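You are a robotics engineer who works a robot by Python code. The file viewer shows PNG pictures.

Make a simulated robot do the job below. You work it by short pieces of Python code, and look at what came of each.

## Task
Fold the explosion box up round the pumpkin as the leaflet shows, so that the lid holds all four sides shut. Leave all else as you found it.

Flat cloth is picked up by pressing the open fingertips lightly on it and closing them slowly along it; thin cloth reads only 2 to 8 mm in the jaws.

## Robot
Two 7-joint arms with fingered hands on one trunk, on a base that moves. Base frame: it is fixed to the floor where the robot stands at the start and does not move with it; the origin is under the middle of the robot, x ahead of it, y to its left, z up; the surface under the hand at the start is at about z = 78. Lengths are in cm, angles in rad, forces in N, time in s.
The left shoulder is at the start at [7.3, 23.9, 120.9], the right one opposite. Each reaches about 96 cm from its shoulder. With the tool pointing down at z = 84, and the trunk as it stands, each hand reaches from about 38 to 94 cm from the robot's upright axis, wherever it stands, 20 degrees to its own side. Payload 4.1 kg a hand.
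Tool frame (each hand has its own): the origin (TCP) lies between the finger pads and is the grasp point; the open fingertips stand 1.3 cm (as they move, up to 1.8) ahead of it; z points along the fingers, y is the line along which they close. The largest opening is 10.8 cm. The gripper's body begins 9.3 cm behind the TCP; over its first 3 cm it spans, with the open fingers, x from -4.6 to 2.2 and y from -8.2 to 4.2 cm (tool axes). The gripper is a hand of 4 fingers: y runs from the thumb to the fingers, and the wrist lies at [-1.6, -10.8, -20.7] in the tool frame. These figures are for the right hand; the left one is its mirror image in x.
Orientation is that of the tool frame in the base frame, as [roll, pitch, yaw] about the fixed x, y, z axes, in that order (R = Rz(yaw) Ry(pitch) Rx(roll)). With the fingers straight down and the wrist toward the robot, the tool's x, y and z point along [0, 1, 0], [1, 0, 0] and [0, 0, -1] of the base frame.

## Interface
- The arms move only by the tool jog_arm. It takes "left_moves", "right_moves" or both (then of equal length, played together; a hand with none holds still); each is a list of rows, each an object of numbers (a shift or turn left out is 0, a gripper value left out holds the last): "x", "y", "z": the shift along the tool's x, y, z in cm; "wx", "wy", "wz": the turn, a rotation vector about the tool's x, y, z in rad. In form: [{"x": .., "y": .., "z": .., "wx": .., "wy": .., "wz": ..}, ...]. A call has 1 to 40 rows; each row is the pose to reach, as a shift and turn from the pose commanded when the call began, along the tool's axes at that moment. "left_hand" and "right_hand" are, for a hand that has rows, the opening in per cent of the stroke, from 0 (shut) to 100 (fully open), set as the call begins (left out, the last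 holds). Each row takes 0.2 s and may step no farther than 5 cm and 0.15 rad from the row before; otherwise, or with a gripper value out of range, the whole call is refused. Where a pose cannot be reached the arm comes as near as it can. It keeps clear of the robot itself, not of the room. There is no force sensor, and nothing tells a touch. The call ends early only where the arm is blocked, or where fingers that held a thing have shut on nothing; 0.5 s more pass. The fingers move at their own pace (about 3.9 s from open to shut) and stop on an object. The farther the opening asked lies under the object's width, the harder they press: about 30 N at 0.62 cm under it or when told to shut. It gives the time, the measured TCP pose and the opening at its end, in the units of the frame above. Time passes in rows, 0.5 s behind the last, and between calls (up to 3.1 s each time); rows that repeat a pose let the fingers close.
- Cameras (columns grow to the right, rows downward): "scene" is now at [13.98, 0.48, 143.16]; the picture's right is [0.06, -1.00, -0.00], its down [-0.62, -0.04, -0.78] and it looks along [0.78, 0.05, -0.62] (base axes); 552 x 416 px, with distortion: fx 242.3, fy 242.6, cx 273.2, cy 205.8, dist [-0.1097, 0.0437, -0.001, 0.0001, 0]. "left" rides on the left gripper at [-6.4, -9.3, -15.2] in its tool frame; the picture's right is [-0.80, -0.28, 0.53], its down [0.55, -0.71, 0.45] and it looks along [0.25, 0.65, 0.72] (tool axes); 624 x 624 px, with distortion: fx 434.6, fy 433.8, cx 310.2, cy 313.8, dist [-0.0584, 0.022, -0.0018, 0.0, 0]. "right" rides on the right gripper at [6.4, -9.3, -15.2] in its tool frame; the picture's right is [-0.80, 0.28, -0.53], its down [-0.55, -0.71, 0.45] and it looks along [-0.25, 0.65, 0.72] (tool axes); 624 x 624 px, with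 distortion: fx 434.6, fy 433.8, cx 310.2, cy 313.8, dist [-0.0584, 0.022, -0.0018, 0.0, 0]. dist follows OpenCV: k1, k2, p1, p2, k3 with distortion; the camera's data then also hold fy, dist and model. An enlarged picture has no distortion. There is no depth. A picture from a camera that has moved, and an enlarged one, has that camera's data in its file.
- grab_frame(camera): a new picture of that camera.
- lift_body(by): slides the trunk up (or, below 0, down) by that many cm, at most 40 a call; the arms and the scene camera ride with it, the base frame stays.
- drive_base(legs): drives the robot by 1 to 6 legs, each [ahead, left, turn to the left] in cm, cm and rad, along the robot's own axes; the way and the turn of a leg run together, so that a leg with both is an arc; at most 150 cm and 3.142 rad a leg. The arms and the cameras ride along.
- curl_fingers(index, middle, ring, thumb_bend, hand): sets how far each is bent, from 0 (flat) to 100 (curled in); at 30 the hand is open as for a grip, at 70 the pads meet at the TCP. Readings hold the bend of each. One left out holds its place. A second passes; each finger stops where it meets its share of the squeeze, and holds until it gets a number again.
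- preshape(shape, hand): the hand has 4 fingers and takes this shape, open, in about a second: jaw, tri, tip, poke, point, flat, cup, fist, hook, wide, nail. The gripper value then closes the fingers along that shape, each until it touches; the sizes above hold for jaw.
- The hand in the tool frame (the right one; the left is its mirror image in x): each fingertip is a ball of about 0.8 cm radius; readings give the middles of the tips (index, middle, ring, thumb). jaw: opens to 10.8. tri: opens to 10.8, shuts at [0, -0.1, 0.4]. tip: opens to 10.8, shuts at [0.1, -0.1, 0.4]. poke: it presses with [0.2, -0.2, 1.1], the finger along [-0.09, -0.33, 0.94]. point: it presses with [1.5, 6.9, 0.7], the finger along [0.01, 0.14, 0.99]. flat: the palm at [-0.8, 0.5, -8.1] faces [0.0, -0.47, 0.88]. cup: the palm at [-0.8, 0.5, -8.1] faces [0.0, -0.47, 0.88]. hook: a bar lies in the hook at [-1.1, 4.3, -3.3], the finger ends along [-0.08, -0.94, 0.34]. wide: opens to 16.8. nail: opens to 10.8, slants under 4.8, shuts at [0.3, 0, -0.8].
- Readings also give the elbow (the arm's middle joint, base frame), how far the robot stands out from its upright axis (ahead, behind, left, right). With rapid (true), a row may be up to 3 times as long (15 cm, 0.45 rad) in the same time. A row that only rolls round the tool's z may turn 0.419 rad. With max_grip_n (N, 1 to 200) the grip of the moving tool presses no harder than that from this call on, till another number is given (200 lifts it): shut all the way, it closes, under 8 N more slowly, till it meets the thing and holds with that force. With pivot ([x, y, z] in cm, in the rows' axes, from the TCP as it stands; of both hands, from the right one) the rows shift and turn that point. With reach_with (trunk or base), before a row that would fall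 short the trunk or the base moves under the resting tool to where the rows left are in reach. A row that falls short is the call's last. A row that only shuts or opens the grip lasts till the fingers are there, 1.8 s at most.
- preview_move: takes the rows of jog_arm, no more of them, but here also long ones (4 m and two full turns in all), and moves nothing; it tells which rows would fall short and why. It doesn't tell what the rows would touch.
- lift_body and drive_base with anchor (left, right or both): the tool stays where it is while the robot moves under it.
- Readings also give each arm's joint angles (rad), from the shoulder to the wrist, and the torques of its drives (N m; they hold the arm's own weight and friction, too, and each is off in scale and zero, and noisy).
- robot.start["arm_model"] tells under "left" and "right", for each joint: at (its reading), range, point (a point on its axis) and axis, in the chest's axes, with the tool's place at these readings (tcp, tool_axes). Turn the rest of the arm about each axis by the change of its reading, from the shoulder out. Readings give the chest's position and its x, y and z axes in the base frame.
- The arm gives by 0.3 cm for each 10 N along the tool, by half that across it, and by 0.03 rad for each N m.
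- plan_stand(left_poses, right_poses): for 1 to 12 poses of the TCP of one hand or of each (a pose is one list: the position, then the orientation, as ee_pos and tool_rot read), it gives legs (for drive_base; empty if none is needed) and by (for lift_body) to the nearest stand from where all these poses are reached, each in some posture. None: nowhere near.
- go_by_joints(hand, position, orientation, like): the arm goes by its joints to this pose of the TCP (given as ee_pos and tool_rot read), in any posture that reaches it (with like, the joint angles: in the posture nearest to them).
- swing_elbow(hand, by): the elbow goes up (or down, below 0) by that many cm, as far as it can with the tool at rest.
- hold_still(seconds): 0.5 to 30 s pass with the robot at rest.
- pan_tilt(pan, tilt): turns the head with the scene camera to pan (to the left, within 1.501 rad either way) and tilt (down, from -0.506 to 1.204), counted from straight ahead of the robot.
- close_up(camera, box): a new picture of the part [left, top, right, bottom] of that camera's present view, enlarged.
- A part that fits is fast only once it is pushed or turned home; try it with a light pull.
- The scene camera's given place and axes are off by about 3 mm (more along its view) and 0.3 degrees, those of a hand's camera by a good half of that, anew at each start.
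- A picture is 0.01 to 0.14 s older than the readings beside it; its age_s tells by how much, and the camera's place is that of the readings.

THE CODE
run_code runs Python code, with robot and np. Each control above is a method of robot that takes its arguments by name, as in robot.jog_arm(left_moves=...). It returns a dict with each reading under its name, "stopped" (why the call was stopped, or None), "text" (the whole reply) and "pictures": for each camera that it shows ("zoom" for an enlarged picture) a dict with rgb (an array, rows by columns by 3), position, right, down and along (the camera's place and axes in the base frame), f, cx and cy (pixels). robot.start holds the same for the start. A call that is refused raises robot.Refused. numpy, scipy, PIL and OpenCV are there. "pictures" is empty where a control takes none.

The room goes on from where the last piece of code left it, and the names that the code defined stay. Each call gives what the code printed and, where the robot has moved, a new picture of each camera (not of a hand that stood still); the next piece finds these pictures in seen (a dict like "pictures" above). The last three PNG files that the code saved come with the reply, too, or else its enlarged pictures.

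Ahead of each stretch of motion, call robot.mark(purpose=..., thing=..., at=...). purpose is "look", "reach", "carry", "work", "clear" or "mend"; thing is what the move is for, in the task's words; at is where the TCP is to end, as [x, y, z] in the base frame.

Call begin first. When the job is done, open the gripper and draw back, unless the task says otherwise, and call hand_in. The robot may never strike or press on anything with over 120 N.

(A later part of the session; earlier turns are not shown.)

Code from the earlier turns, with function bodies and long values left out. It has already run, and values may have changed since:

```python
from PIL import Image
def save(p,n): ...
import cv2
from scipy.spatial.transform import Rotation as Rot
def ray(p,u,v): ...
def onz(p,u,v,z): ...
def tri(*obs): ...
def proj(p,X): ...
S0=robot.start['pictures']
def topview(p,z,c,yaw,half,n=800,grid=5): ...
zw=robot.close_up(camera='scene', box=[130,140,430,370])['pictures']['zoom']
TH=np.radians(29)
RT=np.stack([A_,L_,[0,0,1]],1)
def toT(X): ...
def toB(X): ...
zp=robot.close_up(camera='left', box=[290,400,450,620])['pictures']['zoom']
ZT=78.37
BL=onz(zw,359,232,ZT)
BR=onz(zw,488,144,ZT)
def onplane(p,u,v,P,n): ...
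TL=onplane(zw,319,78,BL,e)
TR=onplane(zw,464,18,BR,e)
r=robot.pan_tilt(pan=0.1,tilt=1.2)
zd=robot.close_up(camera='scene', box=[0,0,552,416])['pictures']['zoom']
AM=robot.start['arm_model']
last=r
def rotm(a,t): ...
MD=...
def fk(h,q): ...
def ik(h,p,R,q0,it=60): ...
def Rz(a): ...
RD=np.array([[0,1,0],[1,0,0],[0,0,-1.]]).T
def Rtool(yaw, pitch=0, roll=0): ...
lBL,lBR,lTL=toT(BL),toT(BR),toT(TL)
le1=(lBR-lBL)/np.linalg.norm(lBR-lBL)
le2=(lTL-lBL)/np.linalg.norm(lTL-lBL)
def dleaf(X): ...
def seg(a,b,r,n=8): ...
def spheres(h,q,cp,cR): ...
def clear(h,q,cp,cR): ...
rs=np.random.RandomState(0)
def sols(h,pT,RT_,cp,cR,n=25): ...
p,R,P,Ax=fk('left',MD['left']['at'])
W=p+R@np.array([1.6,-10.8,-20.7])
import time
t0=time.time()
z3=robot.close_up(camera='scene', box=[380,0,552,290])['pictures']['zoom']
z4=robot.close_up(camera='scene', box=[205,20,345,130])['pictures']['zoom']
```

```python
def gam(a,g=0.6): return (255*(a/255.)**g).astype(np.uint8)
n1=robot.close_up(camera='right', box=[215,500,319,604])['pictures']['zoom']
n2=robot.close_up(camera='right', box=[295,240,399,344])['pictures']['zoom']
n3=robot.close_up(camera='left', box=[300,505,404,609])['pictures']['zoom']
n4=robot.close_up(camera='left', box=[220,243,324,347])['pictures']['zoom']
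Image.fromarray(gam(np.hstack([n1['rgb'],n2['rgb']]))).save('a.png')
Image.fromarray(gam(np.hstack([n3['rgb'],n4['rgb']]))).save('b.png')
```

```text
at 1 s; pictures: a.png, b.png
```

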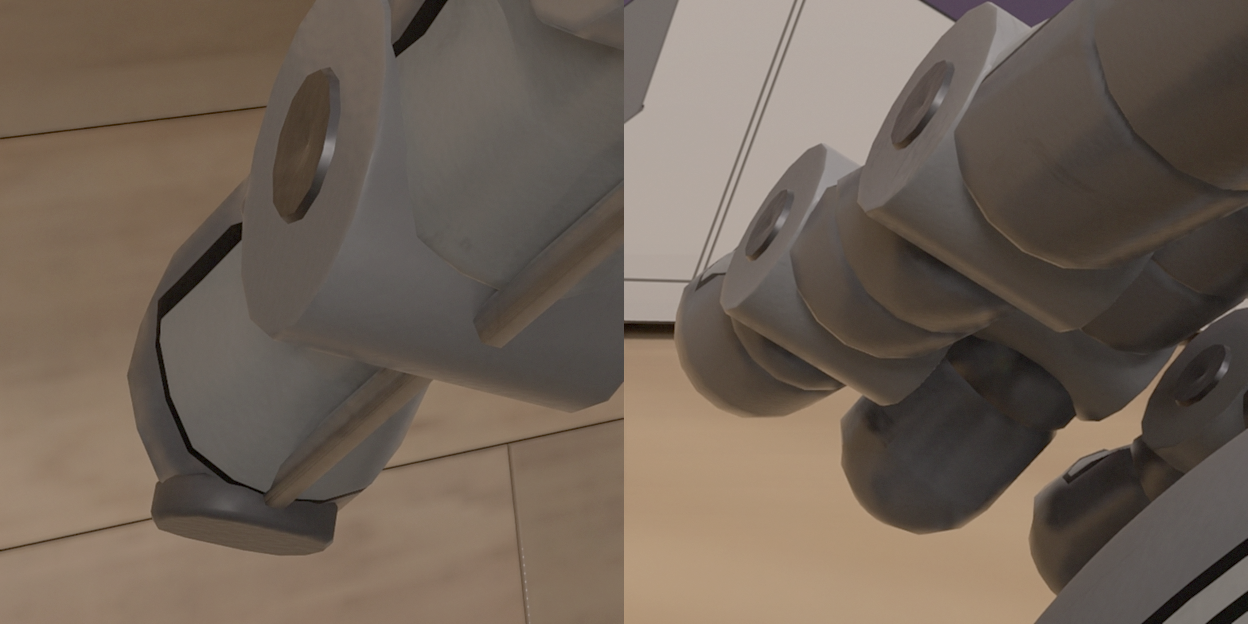

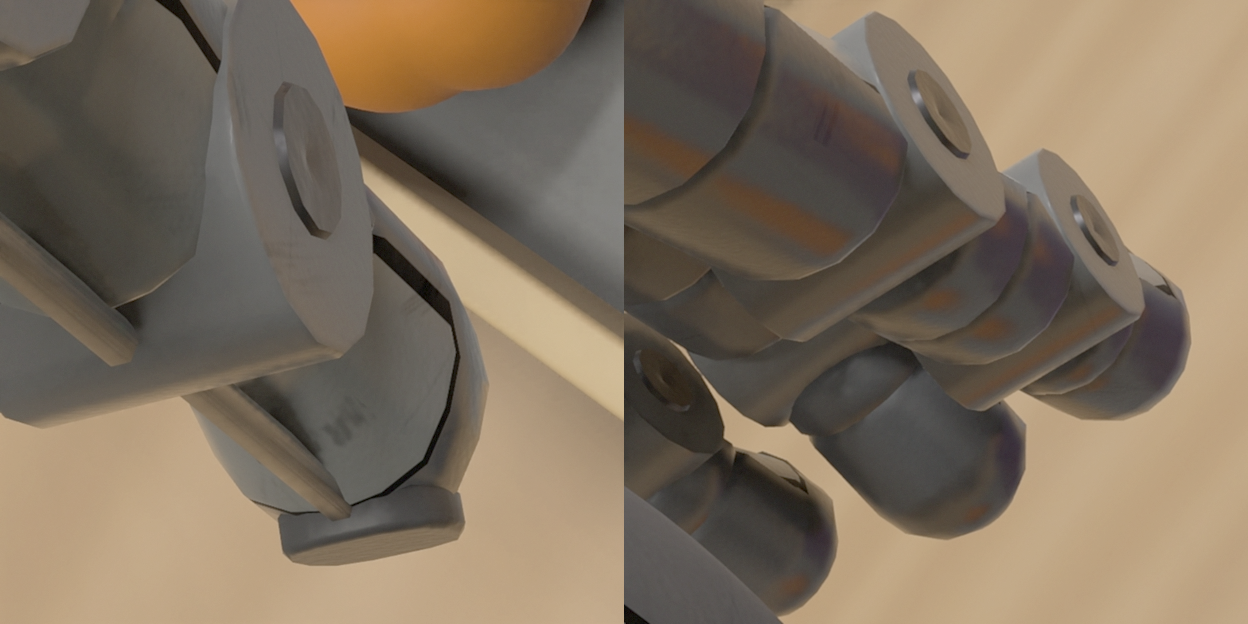

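```python
def tipoff(h): return np.array([1.5 if h=='right' else -1.5,6.79,-0.09])
def tcp_for(h,tip,R): return np.array(tip,float)-R@tipoff(h)
t0=time.time()
for st in [(-55,-25,0),(-55,-15,0),(-55,-5,0),(-55,-15,10),(-55,-25,12)]:
  for cz in (125,135,142):
    cp=np.array([st[0],st[1],cz]); cR=Rz(np.radians(st[2])); print('stand',st,cz)
    for h,pT,yaw in [('right',(13.5,-24,79.2),90),('right',(13.5,-24,79.2),70),('right',(13.5,-13,86),70),('left',(13.5,2,79.2),-70)]:
        R=Rtool(yaw,-8); s=sols(h,tcp_for(h,pT,R),R,cp,cR,16)
        print('  ',h,pT,yaw,len(s),*( [np.round(s[0][0],1),np.round(s[0][1],1),s[0][2],s[0][3],'worst',np.round(s[-1][0],1)] if s else []))
print(time.time()-t0)
```

```text
stand (-55, -25, 0) 125
   right (13.5, -24, 79.2) 90 13 4.2 6.4 [ -8.82 -52.73 118.96] [ 1.39  0.42 -2.18  0.77 -0.21  0.77  1.5 ] worst -3.2
   right (13.5, -24, 79.2) 70 15 4.2 9.2 [-10.48 -58.82 117.08] [ 1.26  0.57 -1.74  0.99 -0.96  0.62  2.24] worst -3.9
   right (13.5, -13, 86) 70 11 3.6 9.4 [ -7.82 -50.61 125.88] [ 1.54  0.43 -1.84  1.37  1.73 -0.51 -0.04] worst -3.2
   left (13.5, 2, 79.2) -70 15 16.2 9.5 [-16.25  22.01 121.58] [ 1.21  0.96 -1.66  1.24  2.19 -0.7  -1.06] worst 1.1
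stand (-55, -25, 0) 135
   right (13.5, -24, 79.2) 90 10 4.0 5.9 [-11.62 -46.35 119.97] [ 1.15  0.2  -1.48  0.54  2.05 -0.9  -1.3 ] worst -2.0
   right (13.5, -24, 79.2) 70 14 5.4 9.5 [ -9.13 -42.75 128.33] [ 1.46  0.14 -2.52  0.77 -2.84 -0.46 -1.44] worst -3.4
   right (13.5, -13, 86) 70 13 4.0 9.5 [-10.36 -50.34 122.91] [ 1.21  0.32 -1.55  1.15  1.45 -0.67 -0.16] worst 0.2
   left (13.5, 2, 79.2) -70 13 17.8 9.5 [-14.58  16.23 123.8 ] [ 1.13  0.71 -2.31  0.74  0.19  0.71  1.15] worst 1.8
stand (-55, -25, 0) 142
   right (13.5, -24, 79.2) 90 0
   right (13.5, -24, 79.2) 70 12 2.0 9.5 [-13.49 -49.06 123.34] [ 1.05  0.24 -1.61  0.71  1.9  -0.56 -0.82] worst -3.5
   right (13.5, -13, 86) 70 12 4.0 9.5 [-16.04 -45.16 119.85] [ 0.92  0.1  -1.02  0.85  1.11 -0.88 -0.49] worst 3.6
   left (13.5, 2, 79.2) -70 0
stand (-55, -15, 0) 125
   right (13.5, -24, 79.2) 90 12 3.2 5.5 [ -8.65 -45.89 123.56] [ 1.49  0.51 -2.55  0.96  0.31  0.74  1.12] worst -3.9
   right (13.5, -24, 79.2) 70 14 2.4 9.5 [-12.29 -54.84 119.17] [ 1.26  0.74 -1.86  1.06 -0.72  0.58  1.98] worst -3.9
   right (13.5, -13, 86) 70 14 4.0 9.5 [-10.04 -50.76 122.74] [ 1.37  0.66 -1.63  1.51  1.59 -0.65 -0.14] worst -3.6
   left (13.5, 2, 79.2) -70 13 17.8 9.5 [-15.67  29.59 116.56] [ 1.11  0.85 -1.61  1.01 -0.89  0.74  1.9 ] worst 0.4
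stand (-55, -15, 0) 135
   right (13.5, -24, 79.2) 90 12 3.0 6.0 [-12.76 -44.97 118.74] [ 1.04  0.4  -1.27  0.71  1.85 -0.98 -1.33] worst -1.1
   right (13.5, -24, 79.2) 70 16 4.4 7.8 [-13.55 -26.44 120.31] [ 1.25 -0.21  1.94  0.73 -0.9  -1.18 -1.83] worst -3.9
   right (13.5, -13, 86) 70 14 4.0 9.5 [ -8.6  -44.22 131.39] [ 1.42  0.48 -1.97  1.29  1.92 -0.36 -0.35] worst -0.6
   left (13.5, 2, 79.2) -70 11 17.8 9.5 [-14.4   24.53 122.04] [ 1.08  0.67 -1.95  0.79 -0.36  0.61  1.52] worst 8.4
stand (-55, -15, 0) 142
   right (13.5, -24, 79.2) 90 0
   right (13.5, -24, 79.2) 70 12 2.0 9.5 [-14.78 -46.6  122.86] [ 0.96  0.42 -1.45  0.81  1.83 -0.63 -0.94] worst -2.8
   right (13.5, -13, 86) 70 15 4.0 9.5 [-14.98 -45.33 122.09] [ 0.94  0.38 -1.24  1.08  1.32 -0.78 -0.47] worst 2.3
   left (13.5, 2, 79.2) -70 15 17.8 9.4 [-13.75  17.66 125.03] [ 1.09  0.43 -2.55  0.59  0.55  0.65  1.09] worst 7.8
stand (-55, -5, 0) 125
   right (13.5, -24, 79.2) 90 14 2.4 5.3 [-10.18 -41.16 122.74] [ 1.43  0.64 -2.55  0.89  0.28  0.86  1.02] worst -5.0
   right (13.5, -24, 79.2) 70 13 1.8 9.5 [-14.23 -49.26 122.27] [ 1.27  0.89 -1.74  1.36  2.06 -0.58 -0.82] worst -4.2
   right (13.5, -13, 86) 70 15 4.0 9.5 [-11.26 -44.29 128.63] [ 1.51  0.8  -1.89  1.54  1.96 -0.49 -0.45] worst -3.6
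   left (13.5, 2, 79.2) -70 11 17.8 9.2 [-15.71  34.42 109.27] [ 0.94  0.64 -1.06  0.99 -1.53  0.96  2.22] worst 9.2
stand (-55, -5, 0) 135
   right (13.5, -24, 79.2) 90 7 4.2 6.5 [-12.72 -37.25 119.84] [ 1.06  0.47 -1.33  0.54  2.06 -1.06 -1.59] worst 0.4
   right (13.5, -24, 79.2) 70 15 -0.5 9.4 [-11.19 -41.29 127.47] [ 1.3   0.6  -2.55  0.98  0.59  0.53  0.99] worst -3.9
   right (13.5, -13, 86) 70 15 4.0 9.5 [-14.49 -45.4  122.97] [ 1.05  0.7  -1.39  1.36  1.53 -0.73 -0.46] worst -0.7
   left (13.5, 2, 79.2) -70 13 17.8 9.5 [-15.5   29.97 116.3 ] [ 0.93  0.51 -1.31  0.7  -1.22  0.77  1.95] worst 12.5
stand (-55, -5, 0) 142
   right (13.5, -24, 79.2) 90 0
   right (13.5, -24, 79.2) 70 12 3.4 8.8 [-14.57 -30.13 121.69] [ 0.95  0.1   1.07  0.27 -0.16 -1.11 -1.67] worst -2.9
   right (13.5, -13, 86) 70 11 4.0 9.5 [-19.43 -17.75 117.99] [ 0.86 -0.24  0.83  0.87 -0.12 -1.4  -1.49] worst 2.1
   left (13.5, 2, 79.2) -70 13 17.8 9.5 [-14.88  23.91 121.81] [ 1.    0.34 -2.05  0.44 -0.2   0.63  1.49] worst 10.3
stand (-55, -15, 10) 125
   right (13.5, -24, 79.2) 90 13 4.7 5.3 [ -5.26 -46.81 126.74] [ 1.5   0.77 -2.55  1.21  0.35  0.6   1.01] worst -4.0
   right (13.5, -24, 79.2) 70 14 3.1 9.5 [ -8.85 -55.14 123.07] [ 1.28  0.98 -2.03  1.29 -0.52  0.41  1.87] worst -4.0
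   right (13.5, -13, 86) 70 16 3.6 9.5 [ -5.13 -43.   134.5 ] [ 1.72  0.74 -2.51  1.59  0.58  0.17  1.23] worst -4.0
   left (13.5, 2, 79.2) -70 13 17.8 9.5 [-14.07  21.85 123.95] [ 1.51  0.47 -2.52  1.01  0.34  0.59  1.28] worst 0.2
stand (-55, -15, 10) 135
   right (13.5, -24, 79.2) 90 14 4.3 5.1 [ -5.87 -44.2  127.01] [ 1.27  0.62 -2.55  0.93  0.47  0.65  0.92] worst -3.7
   right (13.5, -24, 79.2) 70 13 5.4 8.6 [ -4.51 -41.31 131.53] [ 1.41  0.6  -2.41  1.06 -2.84 -0.38 -1.7 ] worst -4.0
   right (13.5, -13, 86) 70 15 4.0 9.5 [ -5.17 -45.44 132.21] [ 1.38  0.72 -2.24  1.25 -0.19  0.25  1.79] worst -1.6
   left (13.5, 2, 79.2) -70 16 17.8 9.5 [-18.72  17.03 116.02] [ 1.    0.26 -1.19  0.22 -1.15  0.98  1.53] worst 10.7
stand (-55, -15, 10) 142
   right (13.5, -24, 79.2) 90 13 6.1 5.0 [ -9.27 -33.43 124.06] [ 0.98  0.24 -0.35  0.06  1.23 -1.07 -1.78] worst 1.2
   right (13.5, -24, 79.2) 70 14 1.9 9.5 [-11.98 -50.68 124.27] [ 0.86  0.72 -1.46  1.12  1.71 -0.5  -0.71] worst -2.3
   right (13.5, -13, 86) 70 15 4.0 9.5 [ -7.06 -45.11 130.75] [ 1.15  0.64 -2.02  1.   -0.47  0.34  1.89] worst -0.1
   left (13.5, 2, 79.2) -70 0
stand (-55, -25, 12) 125
   right (13.5, -24, 79.2) 90 14 8.9 5.3 [ -3.23 -43.1  128.8 ] [ 1.63  0.49 -2.52  1.08 -2.84 -0.6  -1.74] worst -4.3
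   right (13.5, -24, 79.2) 70 14 0.6 9.5 [ -3.95 -53.88 128.58] [ 1.55  0.77 -2.42  1.55  0.74  0.09  0.98] worst -3.9
   right (13.5, -13, 86) 70 10 4.0 9.5 [ -5.42 -36.48 136.59] [ 1.87  0.38 -2.51  1.33 -2.84 -0.27 -1.22] worst -3.5
   left (13.5, 2, 79.2) -70 16 17.8 9.5 [-17.64  16.85 119.34] [ 1.36  0.55 -2.34  0.71  0.06  0.83  1.34] worst 2.3
stand (-55, -25, 12) 135
   right (13.5, -24, 79.2) 90 16 8.9 5.1 [ -4.33 -41.64 128.16] [ 1.39  0.37 -2.5   0.76 -2.84 -0.66 -1.77] worst -4.0
   right (13.5, -24, 79.2) 70 15 3.8 7.9 [-13.83 -25.69 119.49] [ 1.23 -0.28  1.89  1.   -0.76 -1.22 -1.82] worst -3.7
   right (13.5, -13, 86) 70 13 2.5 9.3 [ -4.04 -50.47 129.51] [ 1.31  0.63 -1.89  1.44  1.36 -0.37  0.23] worst -1.5
   left (13.5, 2, 79.2) -70 0
stand (-55, -25, 12) 142
   right (13.5, -24, 79.2) 90 14 4.9 5.8 [ -9.59 -48.22 122.1 ] [ 0.92  0.43 -1.28  0.7   1.85 -0.81 -1.25] worst 0.7
   right (13.5, -24, 79.2) 70 15 5.4 9.5 [ -5.45 -47.13 130.43] [ 1.21  0.48 -2.13  0.98  2.68 -0.24 -1.06] worst -2.8
   right (13.5, -13, 86) 70 16 4.0 9.5 [-21.33 -27.15 116.72] [ 0.79 -0.35  0.71  0.97 -0.14 -1.29 -1.2 ] worst -1.7
   left (13.5, 2, 79.2) -70 0
4.496811151504517
at 1 s; pictures: none, as the robot has not moved
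```

```python
def onvert(p,u,v,xy):
    o,d=ray(p,u,v); t=((np.array(xy)-o[:2])@d[:2])/(d[:2]@d[:2]); return o+d*t
for z in (80.6,81,81.4):
    X=onz(zp,299,214,z); print(X,onvert(zp,260,194,X[:2]),onvert(zp,238,186,X[:2]))
z5=robot.close_up(camera='scene', box=[195,110,300,200])['pictures']['zoom']; save(z5,'a.png')
z6=robot.close_up(camera='left', box=[280,150,624,624])['pictures']['zoom']; save(z6,'b.png')
```

```text
[44.23 22.25 80.6 ] [44.3  22.19 82.52] [44.29 22.2  83.47]
[44.09 22.11 81.  ] [44.15 22.05 82.89] [44.14 22.06 83.83]
[43.95 21.96 81.4 ] [44.01 21.9  83.26] [44.   21.91 84.18]
at 1 s; pictures: a.png, b.png
```

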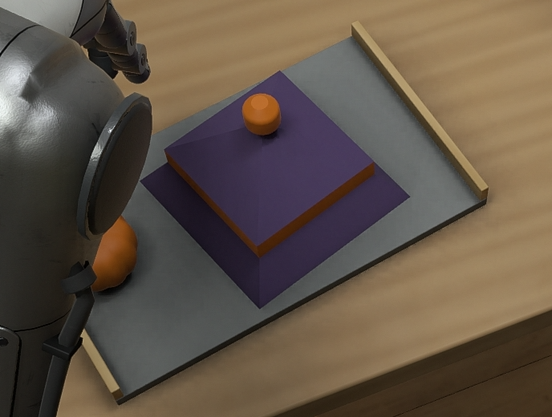

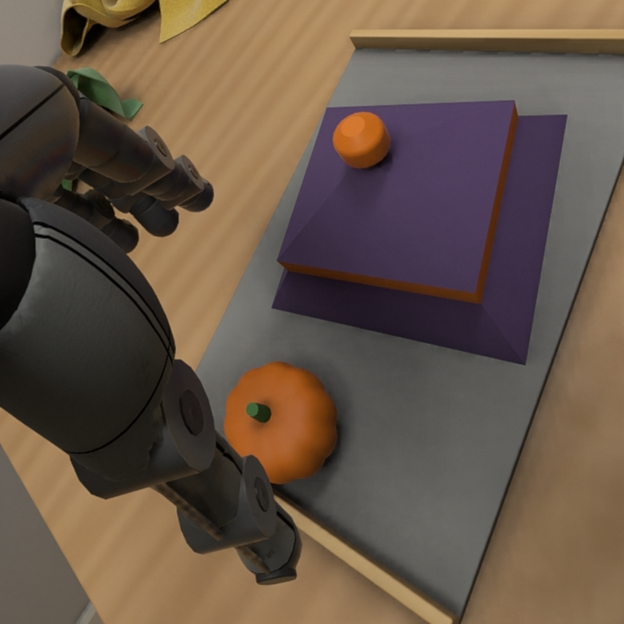

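```python
C=[onz(z6,*a,79.0) for a in [(272,308),(525,365),(567,115)]]
print([toT(c) for c in C],np.linalg.norm(C[0]-C[1]),np.linalg.norm(C[2]-C[1]))
lc=(C[0]+C[2])/2; print('lid centre',lc,toT(lc),'yaw',np.degrees(np.arctan2(*(toT(C[0])-toT(C[1]))[1::-1])))
print('knob',onvert(z6,361,140,lc[:2]),onvert(z6,353,126,lc[:2]))
for z in (81.5,82,82.5,83):
    U=[onz(z6,*a,z) for a in [(278,260),(479,292),(515,100),(327,107)]]; print(z,np.mean(U,0),[round(np.linalg.norm(U[i]-U[i-1]),2) for i in range(4)])
C2=[onz(z5,*a,79.0) for a in [(141,181),(260,308),(409,196)]]; print([toT(c) for c in C2])
print('rail',[toT(onz(z6,*a,80)) for a in [(283,492),(457,618)]], toT(onz(z5,120,404,ZT)),onvert(z5,118,393,onz(z5,120,404,ZT)[:2]))
X=onz(z5,486,204,ZT); print(onvert(z5,487,199,X[:2]),onvert(z5,489,190,X[:2]))
print('pumpkin scene',onz(z5,108,252,81))
from scipy.spatial.transform import Slerp
def pose(h,r=None):
    r=r or last
    return toT(r[h+'_ee_pos']), RT.T@Rot.from_euler('xyz',r[h+'_tool_rot']).as_matrix()
CMD={h:pose(h) for h in ('left','right')}
def resync():
    for h in CMD: CMD[h]=pose(h)
def rows_of(h,path):
    p0,R0=CMD[h]; out=[]
    for p,R in path:
        d=R0.T@(np.array(p)-p0); w=Rot.from_matrix(R0.T@R).as_rotvec()
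        out.append(dict(zip(('x','y','z','wx','wy','wz'),map(float,np.r_[d,w]))))
    return out
from scipy.interpolate import PchipInterpolator
def mkpath(h,wps,n=None,v=3.0,w=0.11,start=None):
    P=[start or CMD[h]]+[(np.array(p,float),R) for p,R in wps]
    c=[max(np.linalg.norm(P[i+1][0]-P[i][0])/v,Rot.from_matrix(P[i][1].T@P[i+1][1]).magnitude()/w,1e-3) for i in range(len(P)-1)]
    s=np.r_[0,np.cumsum(c)]
    n=n or max(2,int(np.ceil(s[-1]*1.2)))
    t=np.arange(1,n+1)/n; t=0.6*t+0.4*(3*t**2-2*t**3); t=np.clip(t*s[-1],0,s[-1])
    pp=PchipInterpolator(s,np.array([p for p,_ in P]))(t); RR=Slerp(s,Rot.from_matrix([R for _,R in P]))(t).as_matrix()
    return list(zip(pp,RR))
def chest(r=None):
    r=r or last; return toT(r['chest position']), RT.T@np.array(r['chest axes']).T
def ypr(R):
    M=R@RD.T; a=Rot.from_matrix(M).as_euler('ZXY',degrees=True); return np.array([a[0],-a[2],a[1]])
def tips(h,r=None):
    r=r or last; p,R=pose(h,r); return p+np.array(r[h+'_fingertips'])@R.T
def status(hs=('left','right')):
    r=last; cp,cR=chest()
    print('t',r['t'],'stopped',r['stopped'],'chest',cp,'head',round(np.degrees(np.arctan2(cR[1,0],cR[0,0])),1))
    for h in hs:
        p,R=pose(h); q=np.array(r[h+'_joint angles']); c=clear(h,q,cp,cR)
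        print(h,'p',p,'err',p-CMD[h][0],'ypr',ypr(R),'w',r[h+'_width'],r[h+'_shape'],r[h+'_bend'],'\n   q',q,'elbow',toT(r[h+'_elbow']),'clr leaf %.1f wall %.1f'%c[:2],'\n   tips',r[h+'_fingertips'],'tq',r[h+'_joint torques'])
def jog(left=None,right=None,preview=False,**kw):
    global last
    a={}
    if left: a['left_moves']=rows_of('left',left)
    if right: a['right_moves']=rows_of('right',right)
    if preview: 
        r=robot.preview_move(**a); print(r['text']); return r
    last=robot.jog_arm(**a,**kw)
    for h,pa in (('left',left),('right',right)):
        if pa:
            CMD[h]=(np.array(pa[-1][0],float),pa[-1][1])
    if last['stopped'] or 'short' in last['text']: print('!!',last['text'])
    return last
def hold(h,n): return [CMD[h]]*n
Rp=Rtool(5,0)
pk=toT([44.09,22.11,81.0])
pa=mkpath('left',[(pk+[0,0,7],Rp),(pk+[0,0,.4],Rp)],v=2)
print(len(pa)); jog(left=pa,preview=True); status()
```

```text
[array([-13.88,  31.5 ,  79.  ]), array([-25.79,  27.69,  79.  ]), array([-21.97,  15.78,  79.  ])] 12.510393620824306 12.51265105012097
lid centre [50.86 11.99 79.  ] [-17.92  23.64  79.  ] yaw 17.723150131098315
knob [50.86 11.98 86.59] [50.86 11.96 87.64]
81.5 [51.61 11.86 81.5 ] [np.float64(9.72), np.float64(9.81), np.float64(9.67), np.float64(9.76)]
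82 [51.27 11.89 82.  ] [np.float64(9.51), np.float64(9.61), np.float64(9.47), np.float64(9.55)]
82.5 [50.93 11.91 82.5 ] [np.float64(9.31), np.float64(9.41), np.float64(9.27), np.float64(9.35)]
83 [50.59 11.94 83.  ] [np.float64(9.11), np.float64(9.2), np.float64(9.06), np.float64(9.15)]
[array([-13.57,  31.69,  79.  ]), array([-25.36,  27.9 ,  79.  ]), array([-21.55,  16.14,  79.  ])]
rail [array([-20.36,  38.24,  80.  ]), array([-28.16,  37.19,  80.  ])] [-27.77  37.95  78.37] [35.45 19.55 79.74]
[51.63 -1.38 78.95] [51.63 -1.43 79.97]
pumpkin scene [44.18 21.54 81.  ]
11
every row is in reach
left fingertips at the last pose, as now bent (base frame): [[49.6, 24.8, 81.0], [48.6, 26.4, 81.0], [47.6, 27.9, 81.4], [38.6, 19.3, 81.2]]
t 1.4 stopped None chest [-67.97  37.6  120.84] head -29.0
left p [-19.76  33.26  90.31] err [0. 0. 0.] ypr [-29.05  -0.09  -0.06] w 10.76 jaw [30.0, 30.0, 30.0, 30.0] 
   q [ 0.13  0.07 -0.37  2.51 -0.15 -2.    0.33] elbow [-42.73  52.74  83.09] clr leaf 34.1 wall 42.5 
   tips [[-0.93, 6.1, 0.42], [1.05, 6.15, 0.44], [2.78, 6.22, 0.03], [0.68, -6.13, 0.17]] tq [8.6, -0.84, 1.24, 6.03, -0.7, 0.73, -0.02]
right p [-33.27  -6.52  90.39] err [0. 0. 0.] ypr [-28.99  -0.15   0.  ] w 10.78 jaw [30.0, 30.0, 30.0, 30.0] 
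   q [ 0.27  0.17 -0.25  2.34  0.02 -1.93  0.38] elbow [-64.46   2.36  85.35] clr leaf 16.7 wall 57.2 
   tips [[0.9, 6.1, 0.45], [-1.09, 6.18, 0.38], [-2.78, 6.16, 0.03], [-0.78, -6.09, 0.18]] tq [12.13, 2.01, 1.24, 5.77, -0.8, 0.59, 0.05]
at 1 s; pictures: scene
```

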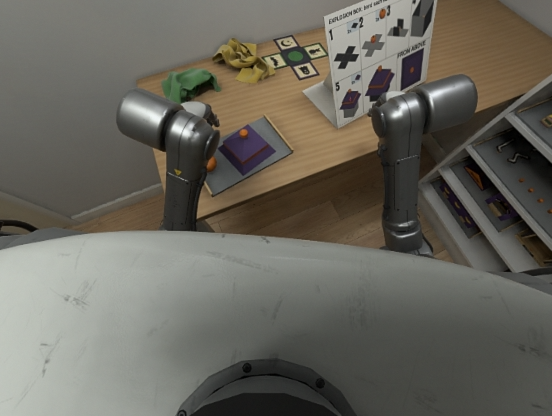

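```python
robot.mark(purpose='look',thing='the floor on the way to the box',at=[44.6,19.5,90.3])
last=robot.pan_tilt(pan=-1.2,tilt=0.95)
```

```text
at 3 s; pictures: scene
```

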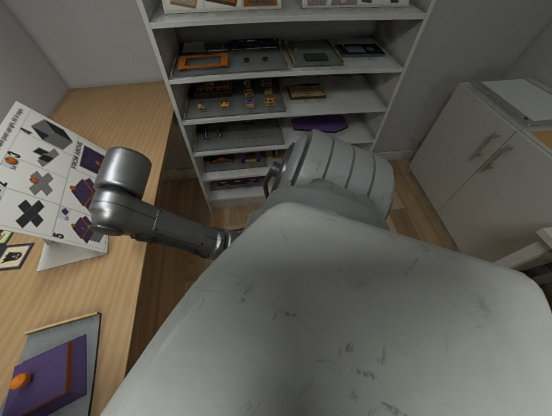

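```python
s=seen['scene']; SR=s
for a in [(409,168),(470,262),(210,210)]: print(toT(onz(s,*a,0)))
X,e_=tri((s,17,101),(zw,464,18)); print('TR',toT(onz(s,17,101,104.7)),'BR',toT(onz(s,113,153,ZT)))
robot.mark(purpose='reach',thing='pumpkin',at=[44.1,22.1,81.4])
last=robot.pan_tilt(pan=0.0,tilt=0.9)
last=robot.preshape(shape='tri',hand='left')
Rp=Rtool(-3,0); pk=toT([44.1,22.0,81.0])
jog(left=mkpath('left',[(pk+[0,0,6.5],Rp),(pk+[0,0,.5],Rp)],v=1.5),left_hand=74); status(['left']); print(tips('left'))
```

```text
[-196.16  -94.7     0.  ]
[-198.64  -10.14    0.  ]
[-33.41 -73.85   0.  ]
TR [  0.83 -44.48 104.7 ] BR [-11.32 -49.94  78.37]
t 9.1 stopped None chest [-67.99  37.61 120.87] head -29.0
left p [-19.03  35.68  81.43] err [-0.04  0.   -0.07] ypr [-2.8   0.09  0.29] w 7.76 tri [41.0, 40.0, 95.0, 42.0] 
   q [-0.07  0.06 -0.45  2.3  -0.48 -1.75  0.69] elbow [-50.07  56.    82.69] clr leaf 34.0 wall 42.2 
   tips [[-1.0, 4.74, 0.36], [1.04, 4.75, 0.37], [2.72, -0.69, -6.02], [0.5, -4.84, 0.19]] tq [6.16, -1.54, 0.53, 8.39, -1.29, 0.46, -0.05]
[[-14.34  34.45  81.07]
 [-14.23  36.49  81.07]
 [-19.6   38.4   87.46]
 [-23.84  36.42  81.23]]
at 9 s; pictures: scene, left
```

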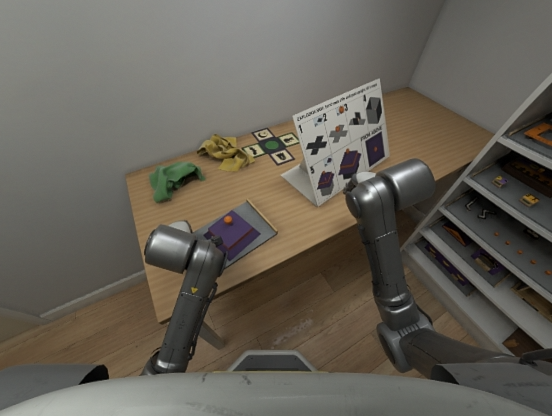

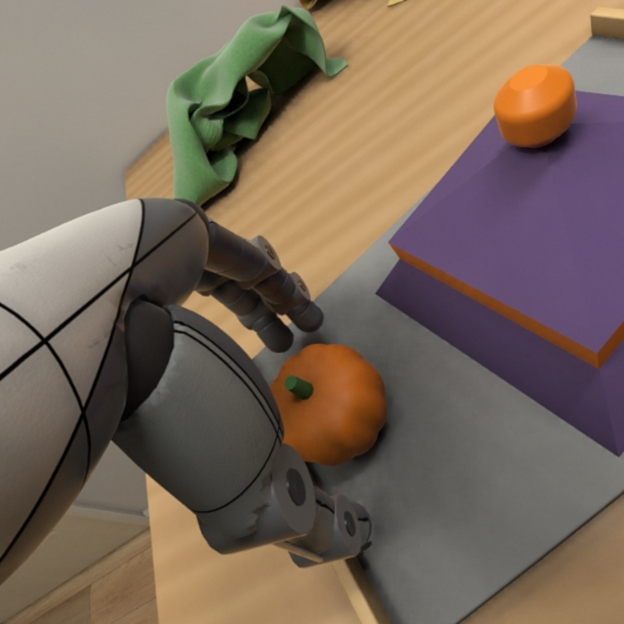

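```python
l1=seen['left']
for n,o in [('stem',[(l1,291,383),(zp,238,186)]),('pump',[(l1,326,404),(zp,299,214)]),('knob top',[(l1,527,79),(z6,353,126)]),('lid corner',[(l1,375,293),(z6,272,308)]),('band',[(l1,389,242),(z6,278,260)]),('band2',[(l1,598,352),(z6,479,292)])]:
    X,e_=tri(*o); print(n,toT(X),e_)
jog(left=hold('left',1),left_hand=0,max_grip_n=8); status(['left']); print(tips('left'))
```

```text
stem [-18.6   35.82  83.22] [0.02, 0.02]
pump [-18.61  35.87  80.35] [0.01, 0.01]
knob top [-17.83  23.52  87.49] [0.03, 0.03]
lid corner [-13.67  31.47  78.72] [0.04, 0.04]
band [-14.75  29.35  82.33] [0.02, 0.02]
band2 [-24.15  26.74  83.55] [0.03, 0.03]
t 11.4 stopped None chest [-67.99  37.61 120.87] head -29.0
left p [-18.99  35.73  81.53] err [-0.01  0.05  0.03] ypr [-2.8   0.09  0.29] w 4.21 tri [54.0, 55.0, 99.0, 54.0] 
   q [-0.07  0.06 -0.45  2.3  -0.48 -1.75  0.69] elbow [-50.06  55.97  82.25] clr leaf 34.0 wall 42.1 
   tips [[-1.06, 2.88, 0.53], [1.06, 2.7, 0.44], [2.67, -0.63, -6.54], [0.34, -3.02, 0.34]] tq [5.97, -2.13, 0.75, 7.77, -1.09, 0.47, -0.04]
[[-16.16  34.53  81.  ]
 [-16.24  36.65  81.1 ]
 [-19.5   38.39  88.08]
 [-21.99  36.22  81.19]]
at 11 s; pictures: scene, left
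```

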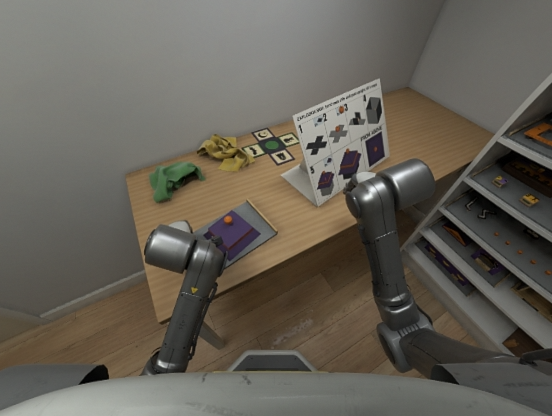

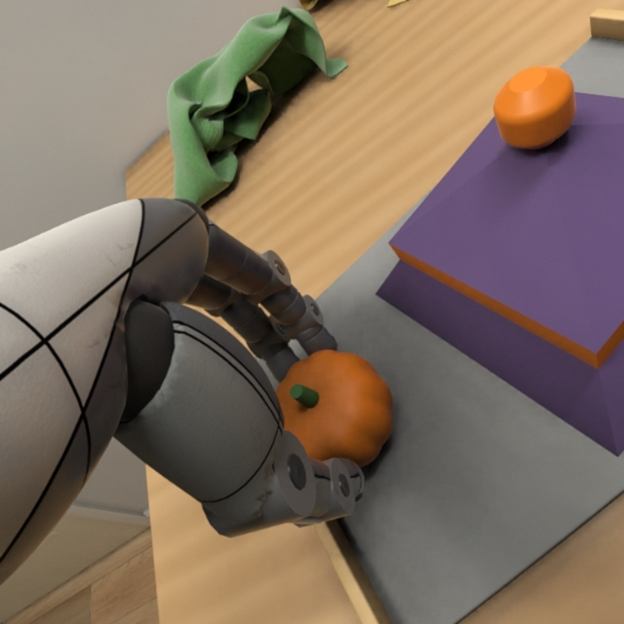

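```python
robot.mark(purpose='carry',thing='pumpkin',at=[44.1,22.1,101.5])
last=robot.lift_body(by=20); resync(); status()
```

```text
t 14.4 stopped None chest [-67.96  37.65 140.87] head -29.0
left p [-19.    35.62 101.4 ] err [0. 0. 0.] ypr [-2.8   0.03  0.29] w 4.21 tri [54.0, 55.0, 100.0, 54.0] 
   q [-0.07  0.06 -0.45  2.3  -0.48 -1.75  0.69] elbow [-50.11  56.17 102.74] clr leaf 37.6 wall 42.2 
   tips [[-1.06, 2.88, 0.53], [1.01, 2.83, 0.46], [2.74, -0.38, -7.12], [0.34, -3.02, 0.34]] tq [6.77, -2.36, 0.71, 8.26, -1.2, 0.48, -0.05]
right p [-33.22  -6.72 110.39] err [0. 0. 0.] ypr [-28.99  -0.26   0.  ] w 10.78 jaw [30.0, 30.0, 30.0, 30.0] 
   q [ 0.26  0.17 -0.26  2.34  0.02 -1.93  0.38] elbow [-64.45   2.57 105.12] clr leaf 26.4 wall 57.2 
   tips [[0.9, 6.1, 0.45], [-1.09, 6.18, 0.38], [-2.78, 6.16, 0.03], [-0.78, -6.09, 0.18]] tq [12.67, 2.11, 1.35, 6.34, -0.78, 0.45, 0.04]
at 14 s; pictures: scene, right, left
```

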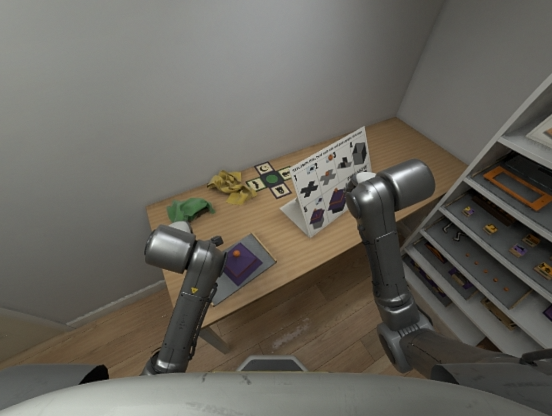

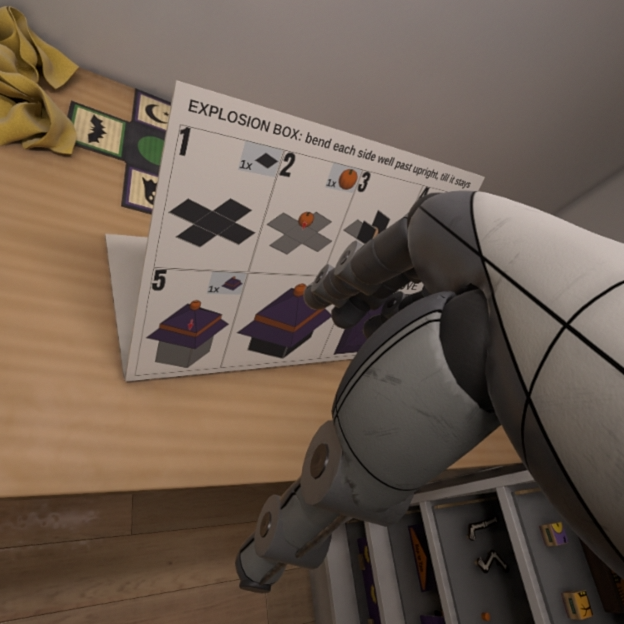

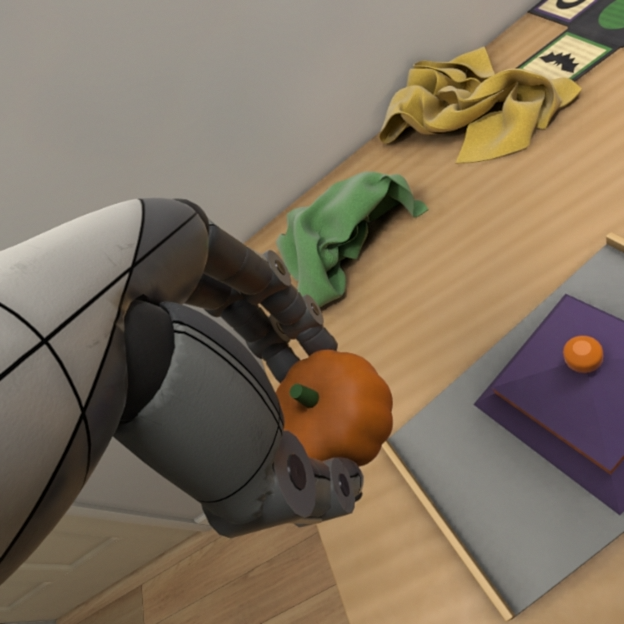

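```python
r2=seen['right']; S2=dict(seen)
X,e_=tri((r2,177,80),(zw,319,78)); print(toT(X),e_)
X2,e_=tri((r2,486,177),(zw,464,18)); print(toT(X2),e_)
def drive_to(u,w,hd):
    global last
    x,y,th=last['robot x, y, heading']; G=toB([u,w,0]); d=(Rz(th).T@(G-[x,y,0]))[:2]; a=np.radians(hd)+TH-th
    V=np.array([[np.sin(a)/a,-(1-np.cos(a))/a],[(1-np.cos(a))/a,np.sin(a)/a]]) if abs(a)>1e-4 else np.eye(2)
    l=np.linalg.solve(V,d); last=robot.drive_base(legs=[[float(l[0]),float(l[1]),float(a)]]); resync()
if max(X[2],X2[2])<106.5:
    robot.mark(purpose='carry',thing='pumpkin',at=list(toB([-14.4,18.8,101.4])))
    drive_to(-59.5,-3,0); print(last['text'][:200]); status()
```

```text
[ -6.18  -2.98 104.47] [0.04, 0.04]
[ -1.53 -41.5  105.84] [0.29, 0.29]
t: 17.6
left_ee_pos: [55.56, 9.37, 101.56]
left_tool_rot: [-3.141, -0.003, 2.542]
left_width: 4.21
left_shape: tri
left_bend: [54.0, 55.0, 100.0, 54.0]
left_fingertips: [[-1.06, 2.88, 0.53], [0.91, 2.
t 17.6 stopped None chest [-58.68  -3.34 140.79] head 0.5
left p [-15.08  19.07 101.56] err [0. 0. 0.] ypr [26.65 -0.03  0.17] w 4.21 tri [54.0, 55.0, 100.0, 54.0] 
   q [-0.07  0.06 -0.45  2.3  -0.47 -1.75  0.69] elbow [-52.26  21.47 102.46] clr leaf 18.7 wall 39.0 
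   tips [[-1.06, 2.88, 0.53], [0.91, 2.9, 0.51], [2.74, -0.38, -7.12], [0.34, -3.02, 0.34]] tq [5.84, -1.42, 0.58, 8.37, -1.18, 0.67, 0.01]
right p [ -6.67 -24.75 110.54] err [0. 0. 0.] ypr [ 0.35 -0.15  0.06] w 10.78 jaw [30.0, 30.0, 30.0, 30.0] 
   q [ 0.27  0.17 -0.26  2.34  0.02 -1.93  0.38] elbow [-38.43 -32.26 105.21] clr leaf 10.2 wall 30.0 
   tips [[0.9, 6.1, 0.45], [-1.09, 6.18, 0.38], [-2.78, 6.16, 0.03], [-0.78, -6.09, 0.18]] tq [11.65, 1.7, 1.05, 6.17, -0.79, 0.62, 0.07]
at 18 s; pictures: scene, right, left
```

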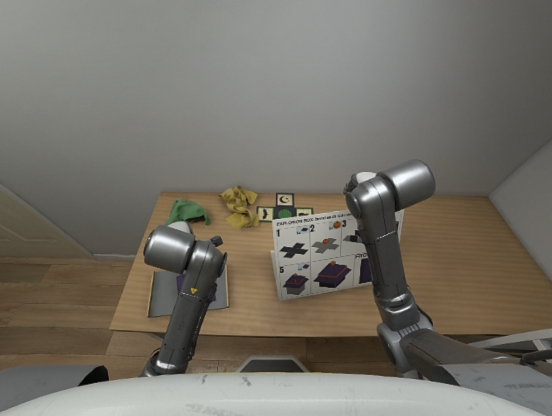

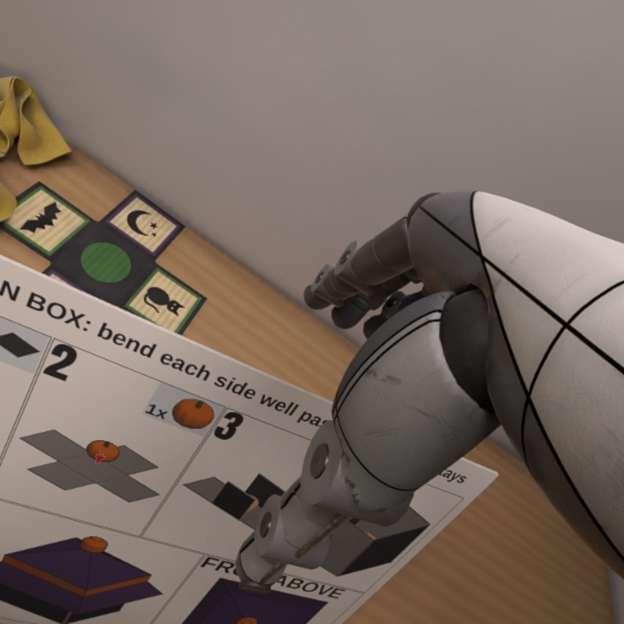

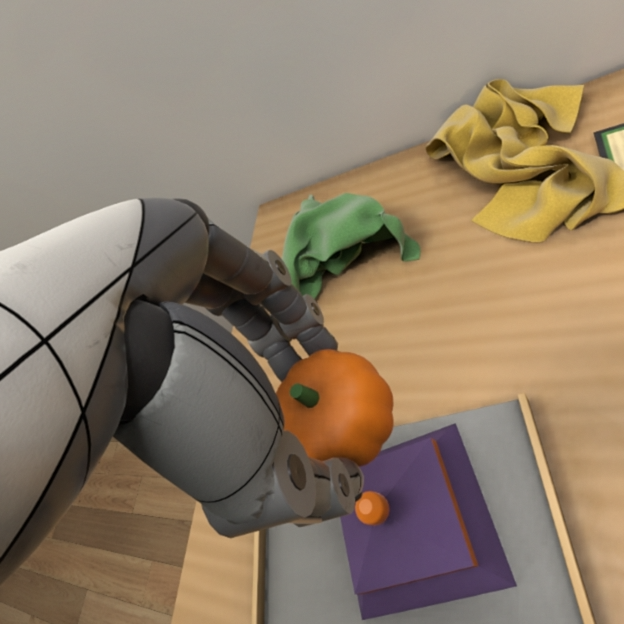

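```python
S3=dict(seen)
zs=robot.close_up(camera='scene', box=[250,185,420,310])['pictures']['zoom']
def up(p,n,k=2): Image.fromarray(cv2.resize(p['rgb'],None,fx=k,fy=k,interpolation=cv2.INTER_CUBIC)).save(n)
up(zs,'a.png'); ZS0=zs
print(proj(zs,[TL,TR,BL,BR])*2, proj(S3['right'],[TL,TR]))
for z in (104.4,104.8): print([toT(onz(S3['right'],*a,z)) for a in [(0,256),(330,401),(498,474)]])
for a in [(135,190),(186,228),(207,298),(39,181),(106,262)]: print(toT(onz(S3['right'],*a,78.62)))
```

```text
[[140.51 231.65]
 [988.92 118.66]
 [184.62 733.65]
 [921.51 611.08]] [[-198.08  168.54]
 [ 491.06  470.7 ]]
[array([ -5.15, -10.03, 104.4 ]), array([ -1.8, -29.2, 104.4]), array([  0.79, -44.8 , 104.4 ])]
[array([ -5.35, -10.19, 104.8 ]), array([ -2.06, -29.  , 104.8 ]), array([  0.48, -44.31, 104.8 ])]
[26.83 -4.39 78.62]
[ 26.46 -12.73  78.62]
[ 18.43 -20.4   78.62]
[19.04  3.99 78.62]
[14.59 -8.11 78.62]
at 18 s; pictures: a.png
```

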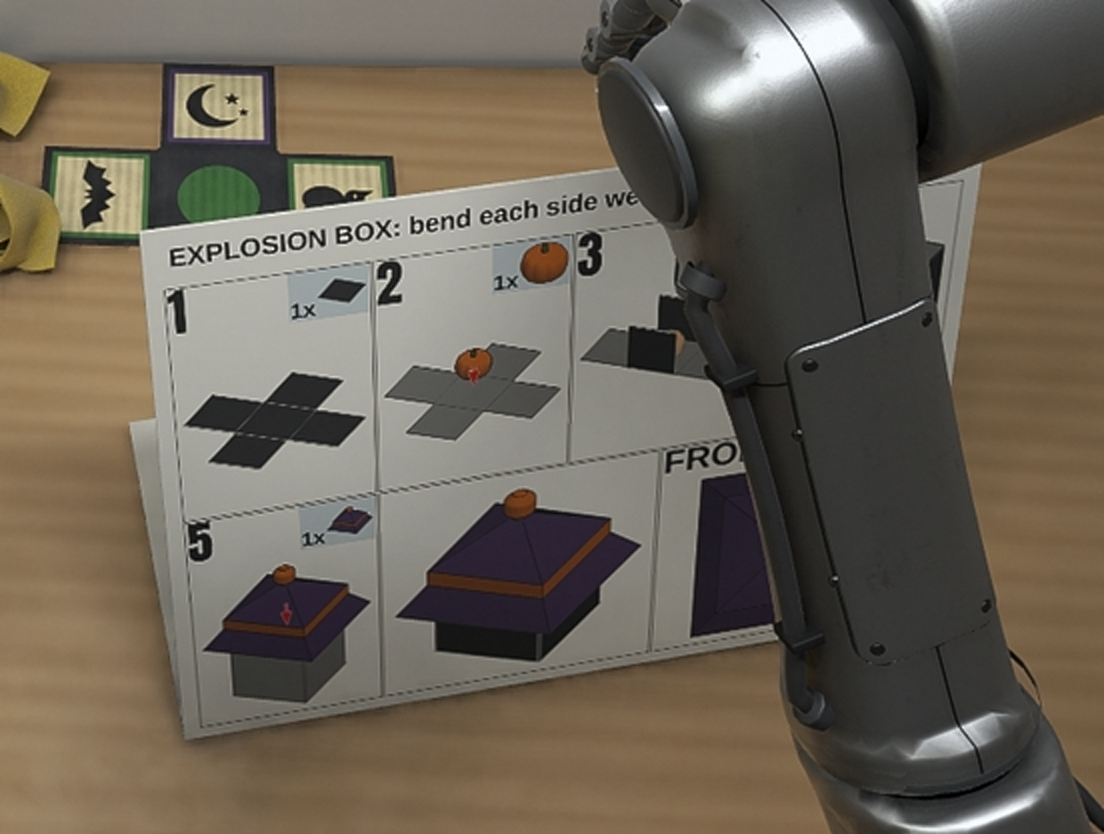

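```python
gp=np.array([-3.5,-20,104.6])-1.9*le2
for pt in (-25,-15):
    Rg=Rtool(9.8,pt)
    pa=mkpath('right',[(gp+4.5*le2,Rg),(gp,Rg)],v=1.6)
    pb=mkpath('right',[(gp+[0,-44,0],Rg)],v=3,start=pa[-1])
    jog(right=pa+pb,preview=True)
```

```text
every row is in reach
right fingertips at the last pose, as now bent (base frame): [[108.8, -54.2, 100.1], [110.1, -55.6, 100.0], [111.3, -56.9, 100.4], [101.3, -62.4, 105.4]]
every row is in reach
right fingertips at the last pose, as now bent (base frame): [[109.1, -53.9, 101.1], [110.4, -55.4, 101.0], [111.6, -56.7, 101.4], [101.0, -62.6, 104.4]]
at 18 s; pictures: scene
```

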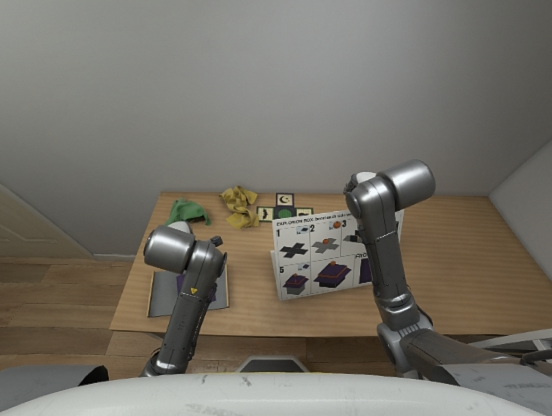

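```python
Rg=Rtool(9.8,-26)
robot.mark(purpose='reach',thing='leaflet',at=list(toB(gp)))
jog(right=mkpath('right',[(gp+5*le2,Rg),(gp,Rg)],v=1.5),right_hand=35); status(['right'])
nl=np.cross(le1,le2); print(nl,(tips('right')-gp)@nl)
```

```text
t 20.9 stopped None chest [-58.6   -3.42 140.93] head 0.5
right p [ -4.54 -20.16 103.03] err [-0.14 -0.    0.09] ypr [ 10.03 -26.05   0.17] w 3.7 jaw [56.0, 56.0, 56.0, 56.0] 
   q [ 0.54  0.53 -0.61  2.    0.69 -1.87  0.78] elbow [-28.89 -42.97 113.71] clr leaf 2.1 wall 24.2 
   tips [[0.8, 2.6, 0.45], [-0.95, 2.73, 0.34], [-2.69, 2.73, -0.05], [-0.22, -2.69, 0.33]] tq [16.74, 5.41, 6.06, 5.32, -1.1, 0.0, 0.04]
[-0.86 -0.15  0.48] [-2.45 -2.59 -2.58  2.83]
at 21 s; pictures: scene, right
```

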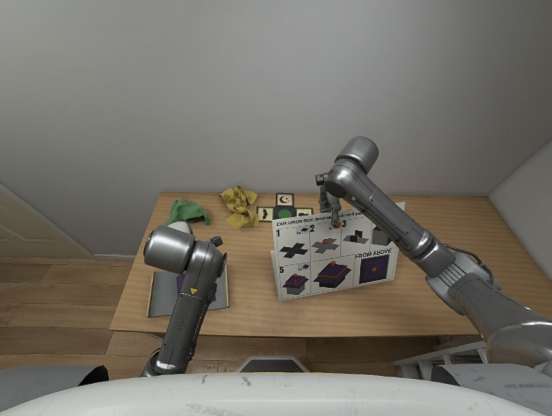

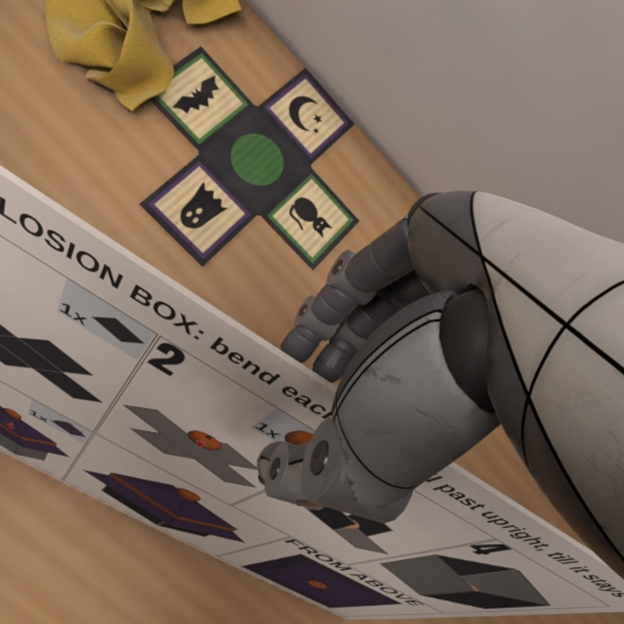

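```python
S4=dict(seen)
zbx=robot.close_up(camera='right', box=[130,35,370,275])['pictures']['zoom']
jog(right=hold('right',1),right_hand=0,max_grip_n=10); status(['right'])
za=robot.close_up(camera='scene', box=[250,185,420,310])['pictures']['zoom']
robot.mark(purpose='carry',thing='leaflet',at=list(toB(gp+[0,-44,0])))
jog(right=mkpath('right',[(gp+[0,-1.2,0],Rg)],n=3)); status(['right'])
zc=robot.close_up(camera='scene', box=[250,185,420,310])['pictures']['zoom']
Image.fromarray(np.hstack([za['rgb'],zc['rgb']])).save('a.png'); up(zbx,'b.png',1.5)
```

```text
t 23.0 stopped None chest [-58.56  -3.43 140.93] head 0.5
right p [ -4.53 -20.16 103.  ] err [-0.13 -0.01  0.06] ypr [ 10.09 -26.16   0.34] w 0.09 jaw [71.0, 70.0, 71.0, 68.0] 
   q [ 0.54  0.53 -0.61  2.    0.69 -1.87  0.77] elbow [-28.89 -42.97 113.71] clr leaf 2.1 wall 24.2 
   tips [[0.8, 0.43, 0.35], [-0.9, 0.49, 0.49], [-2.72, 0.47, 0.01], [0.12, -1.01, 0.27]] tq [16.44, 6.46, 5.32, 5.84, -1.02, 0.05, 0.08]
t 24.1 stopped None chest [-58.64  -3.41 140.95] head 0.5
right p [ -4.61 -21.29 103.07] err [-0.2   0.07  0.13] ypr [  9.97 -26.1    0.29] w 0.0 jaw [71.0, 71.0, 71.0, 69.0] 
   q [ 0.56  0.62 -0.66  2.02  0.76 -1.81  0.82] elbow [-28.55 -45.62 115.43] clr leaf 2.1 wall 24.3 
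   tips [[0.99, 0.48, 0.41], [-0.99, 0.49, 0.4], [-2.83, 0.53, -0.04], [0.11, -0.91, 0.25]] tq [16.89, 6.99, 7.21, 5.25, -1.24, 0.09, -0.03]
at 24 s; pictures: scene, right, a.png, b.png
```

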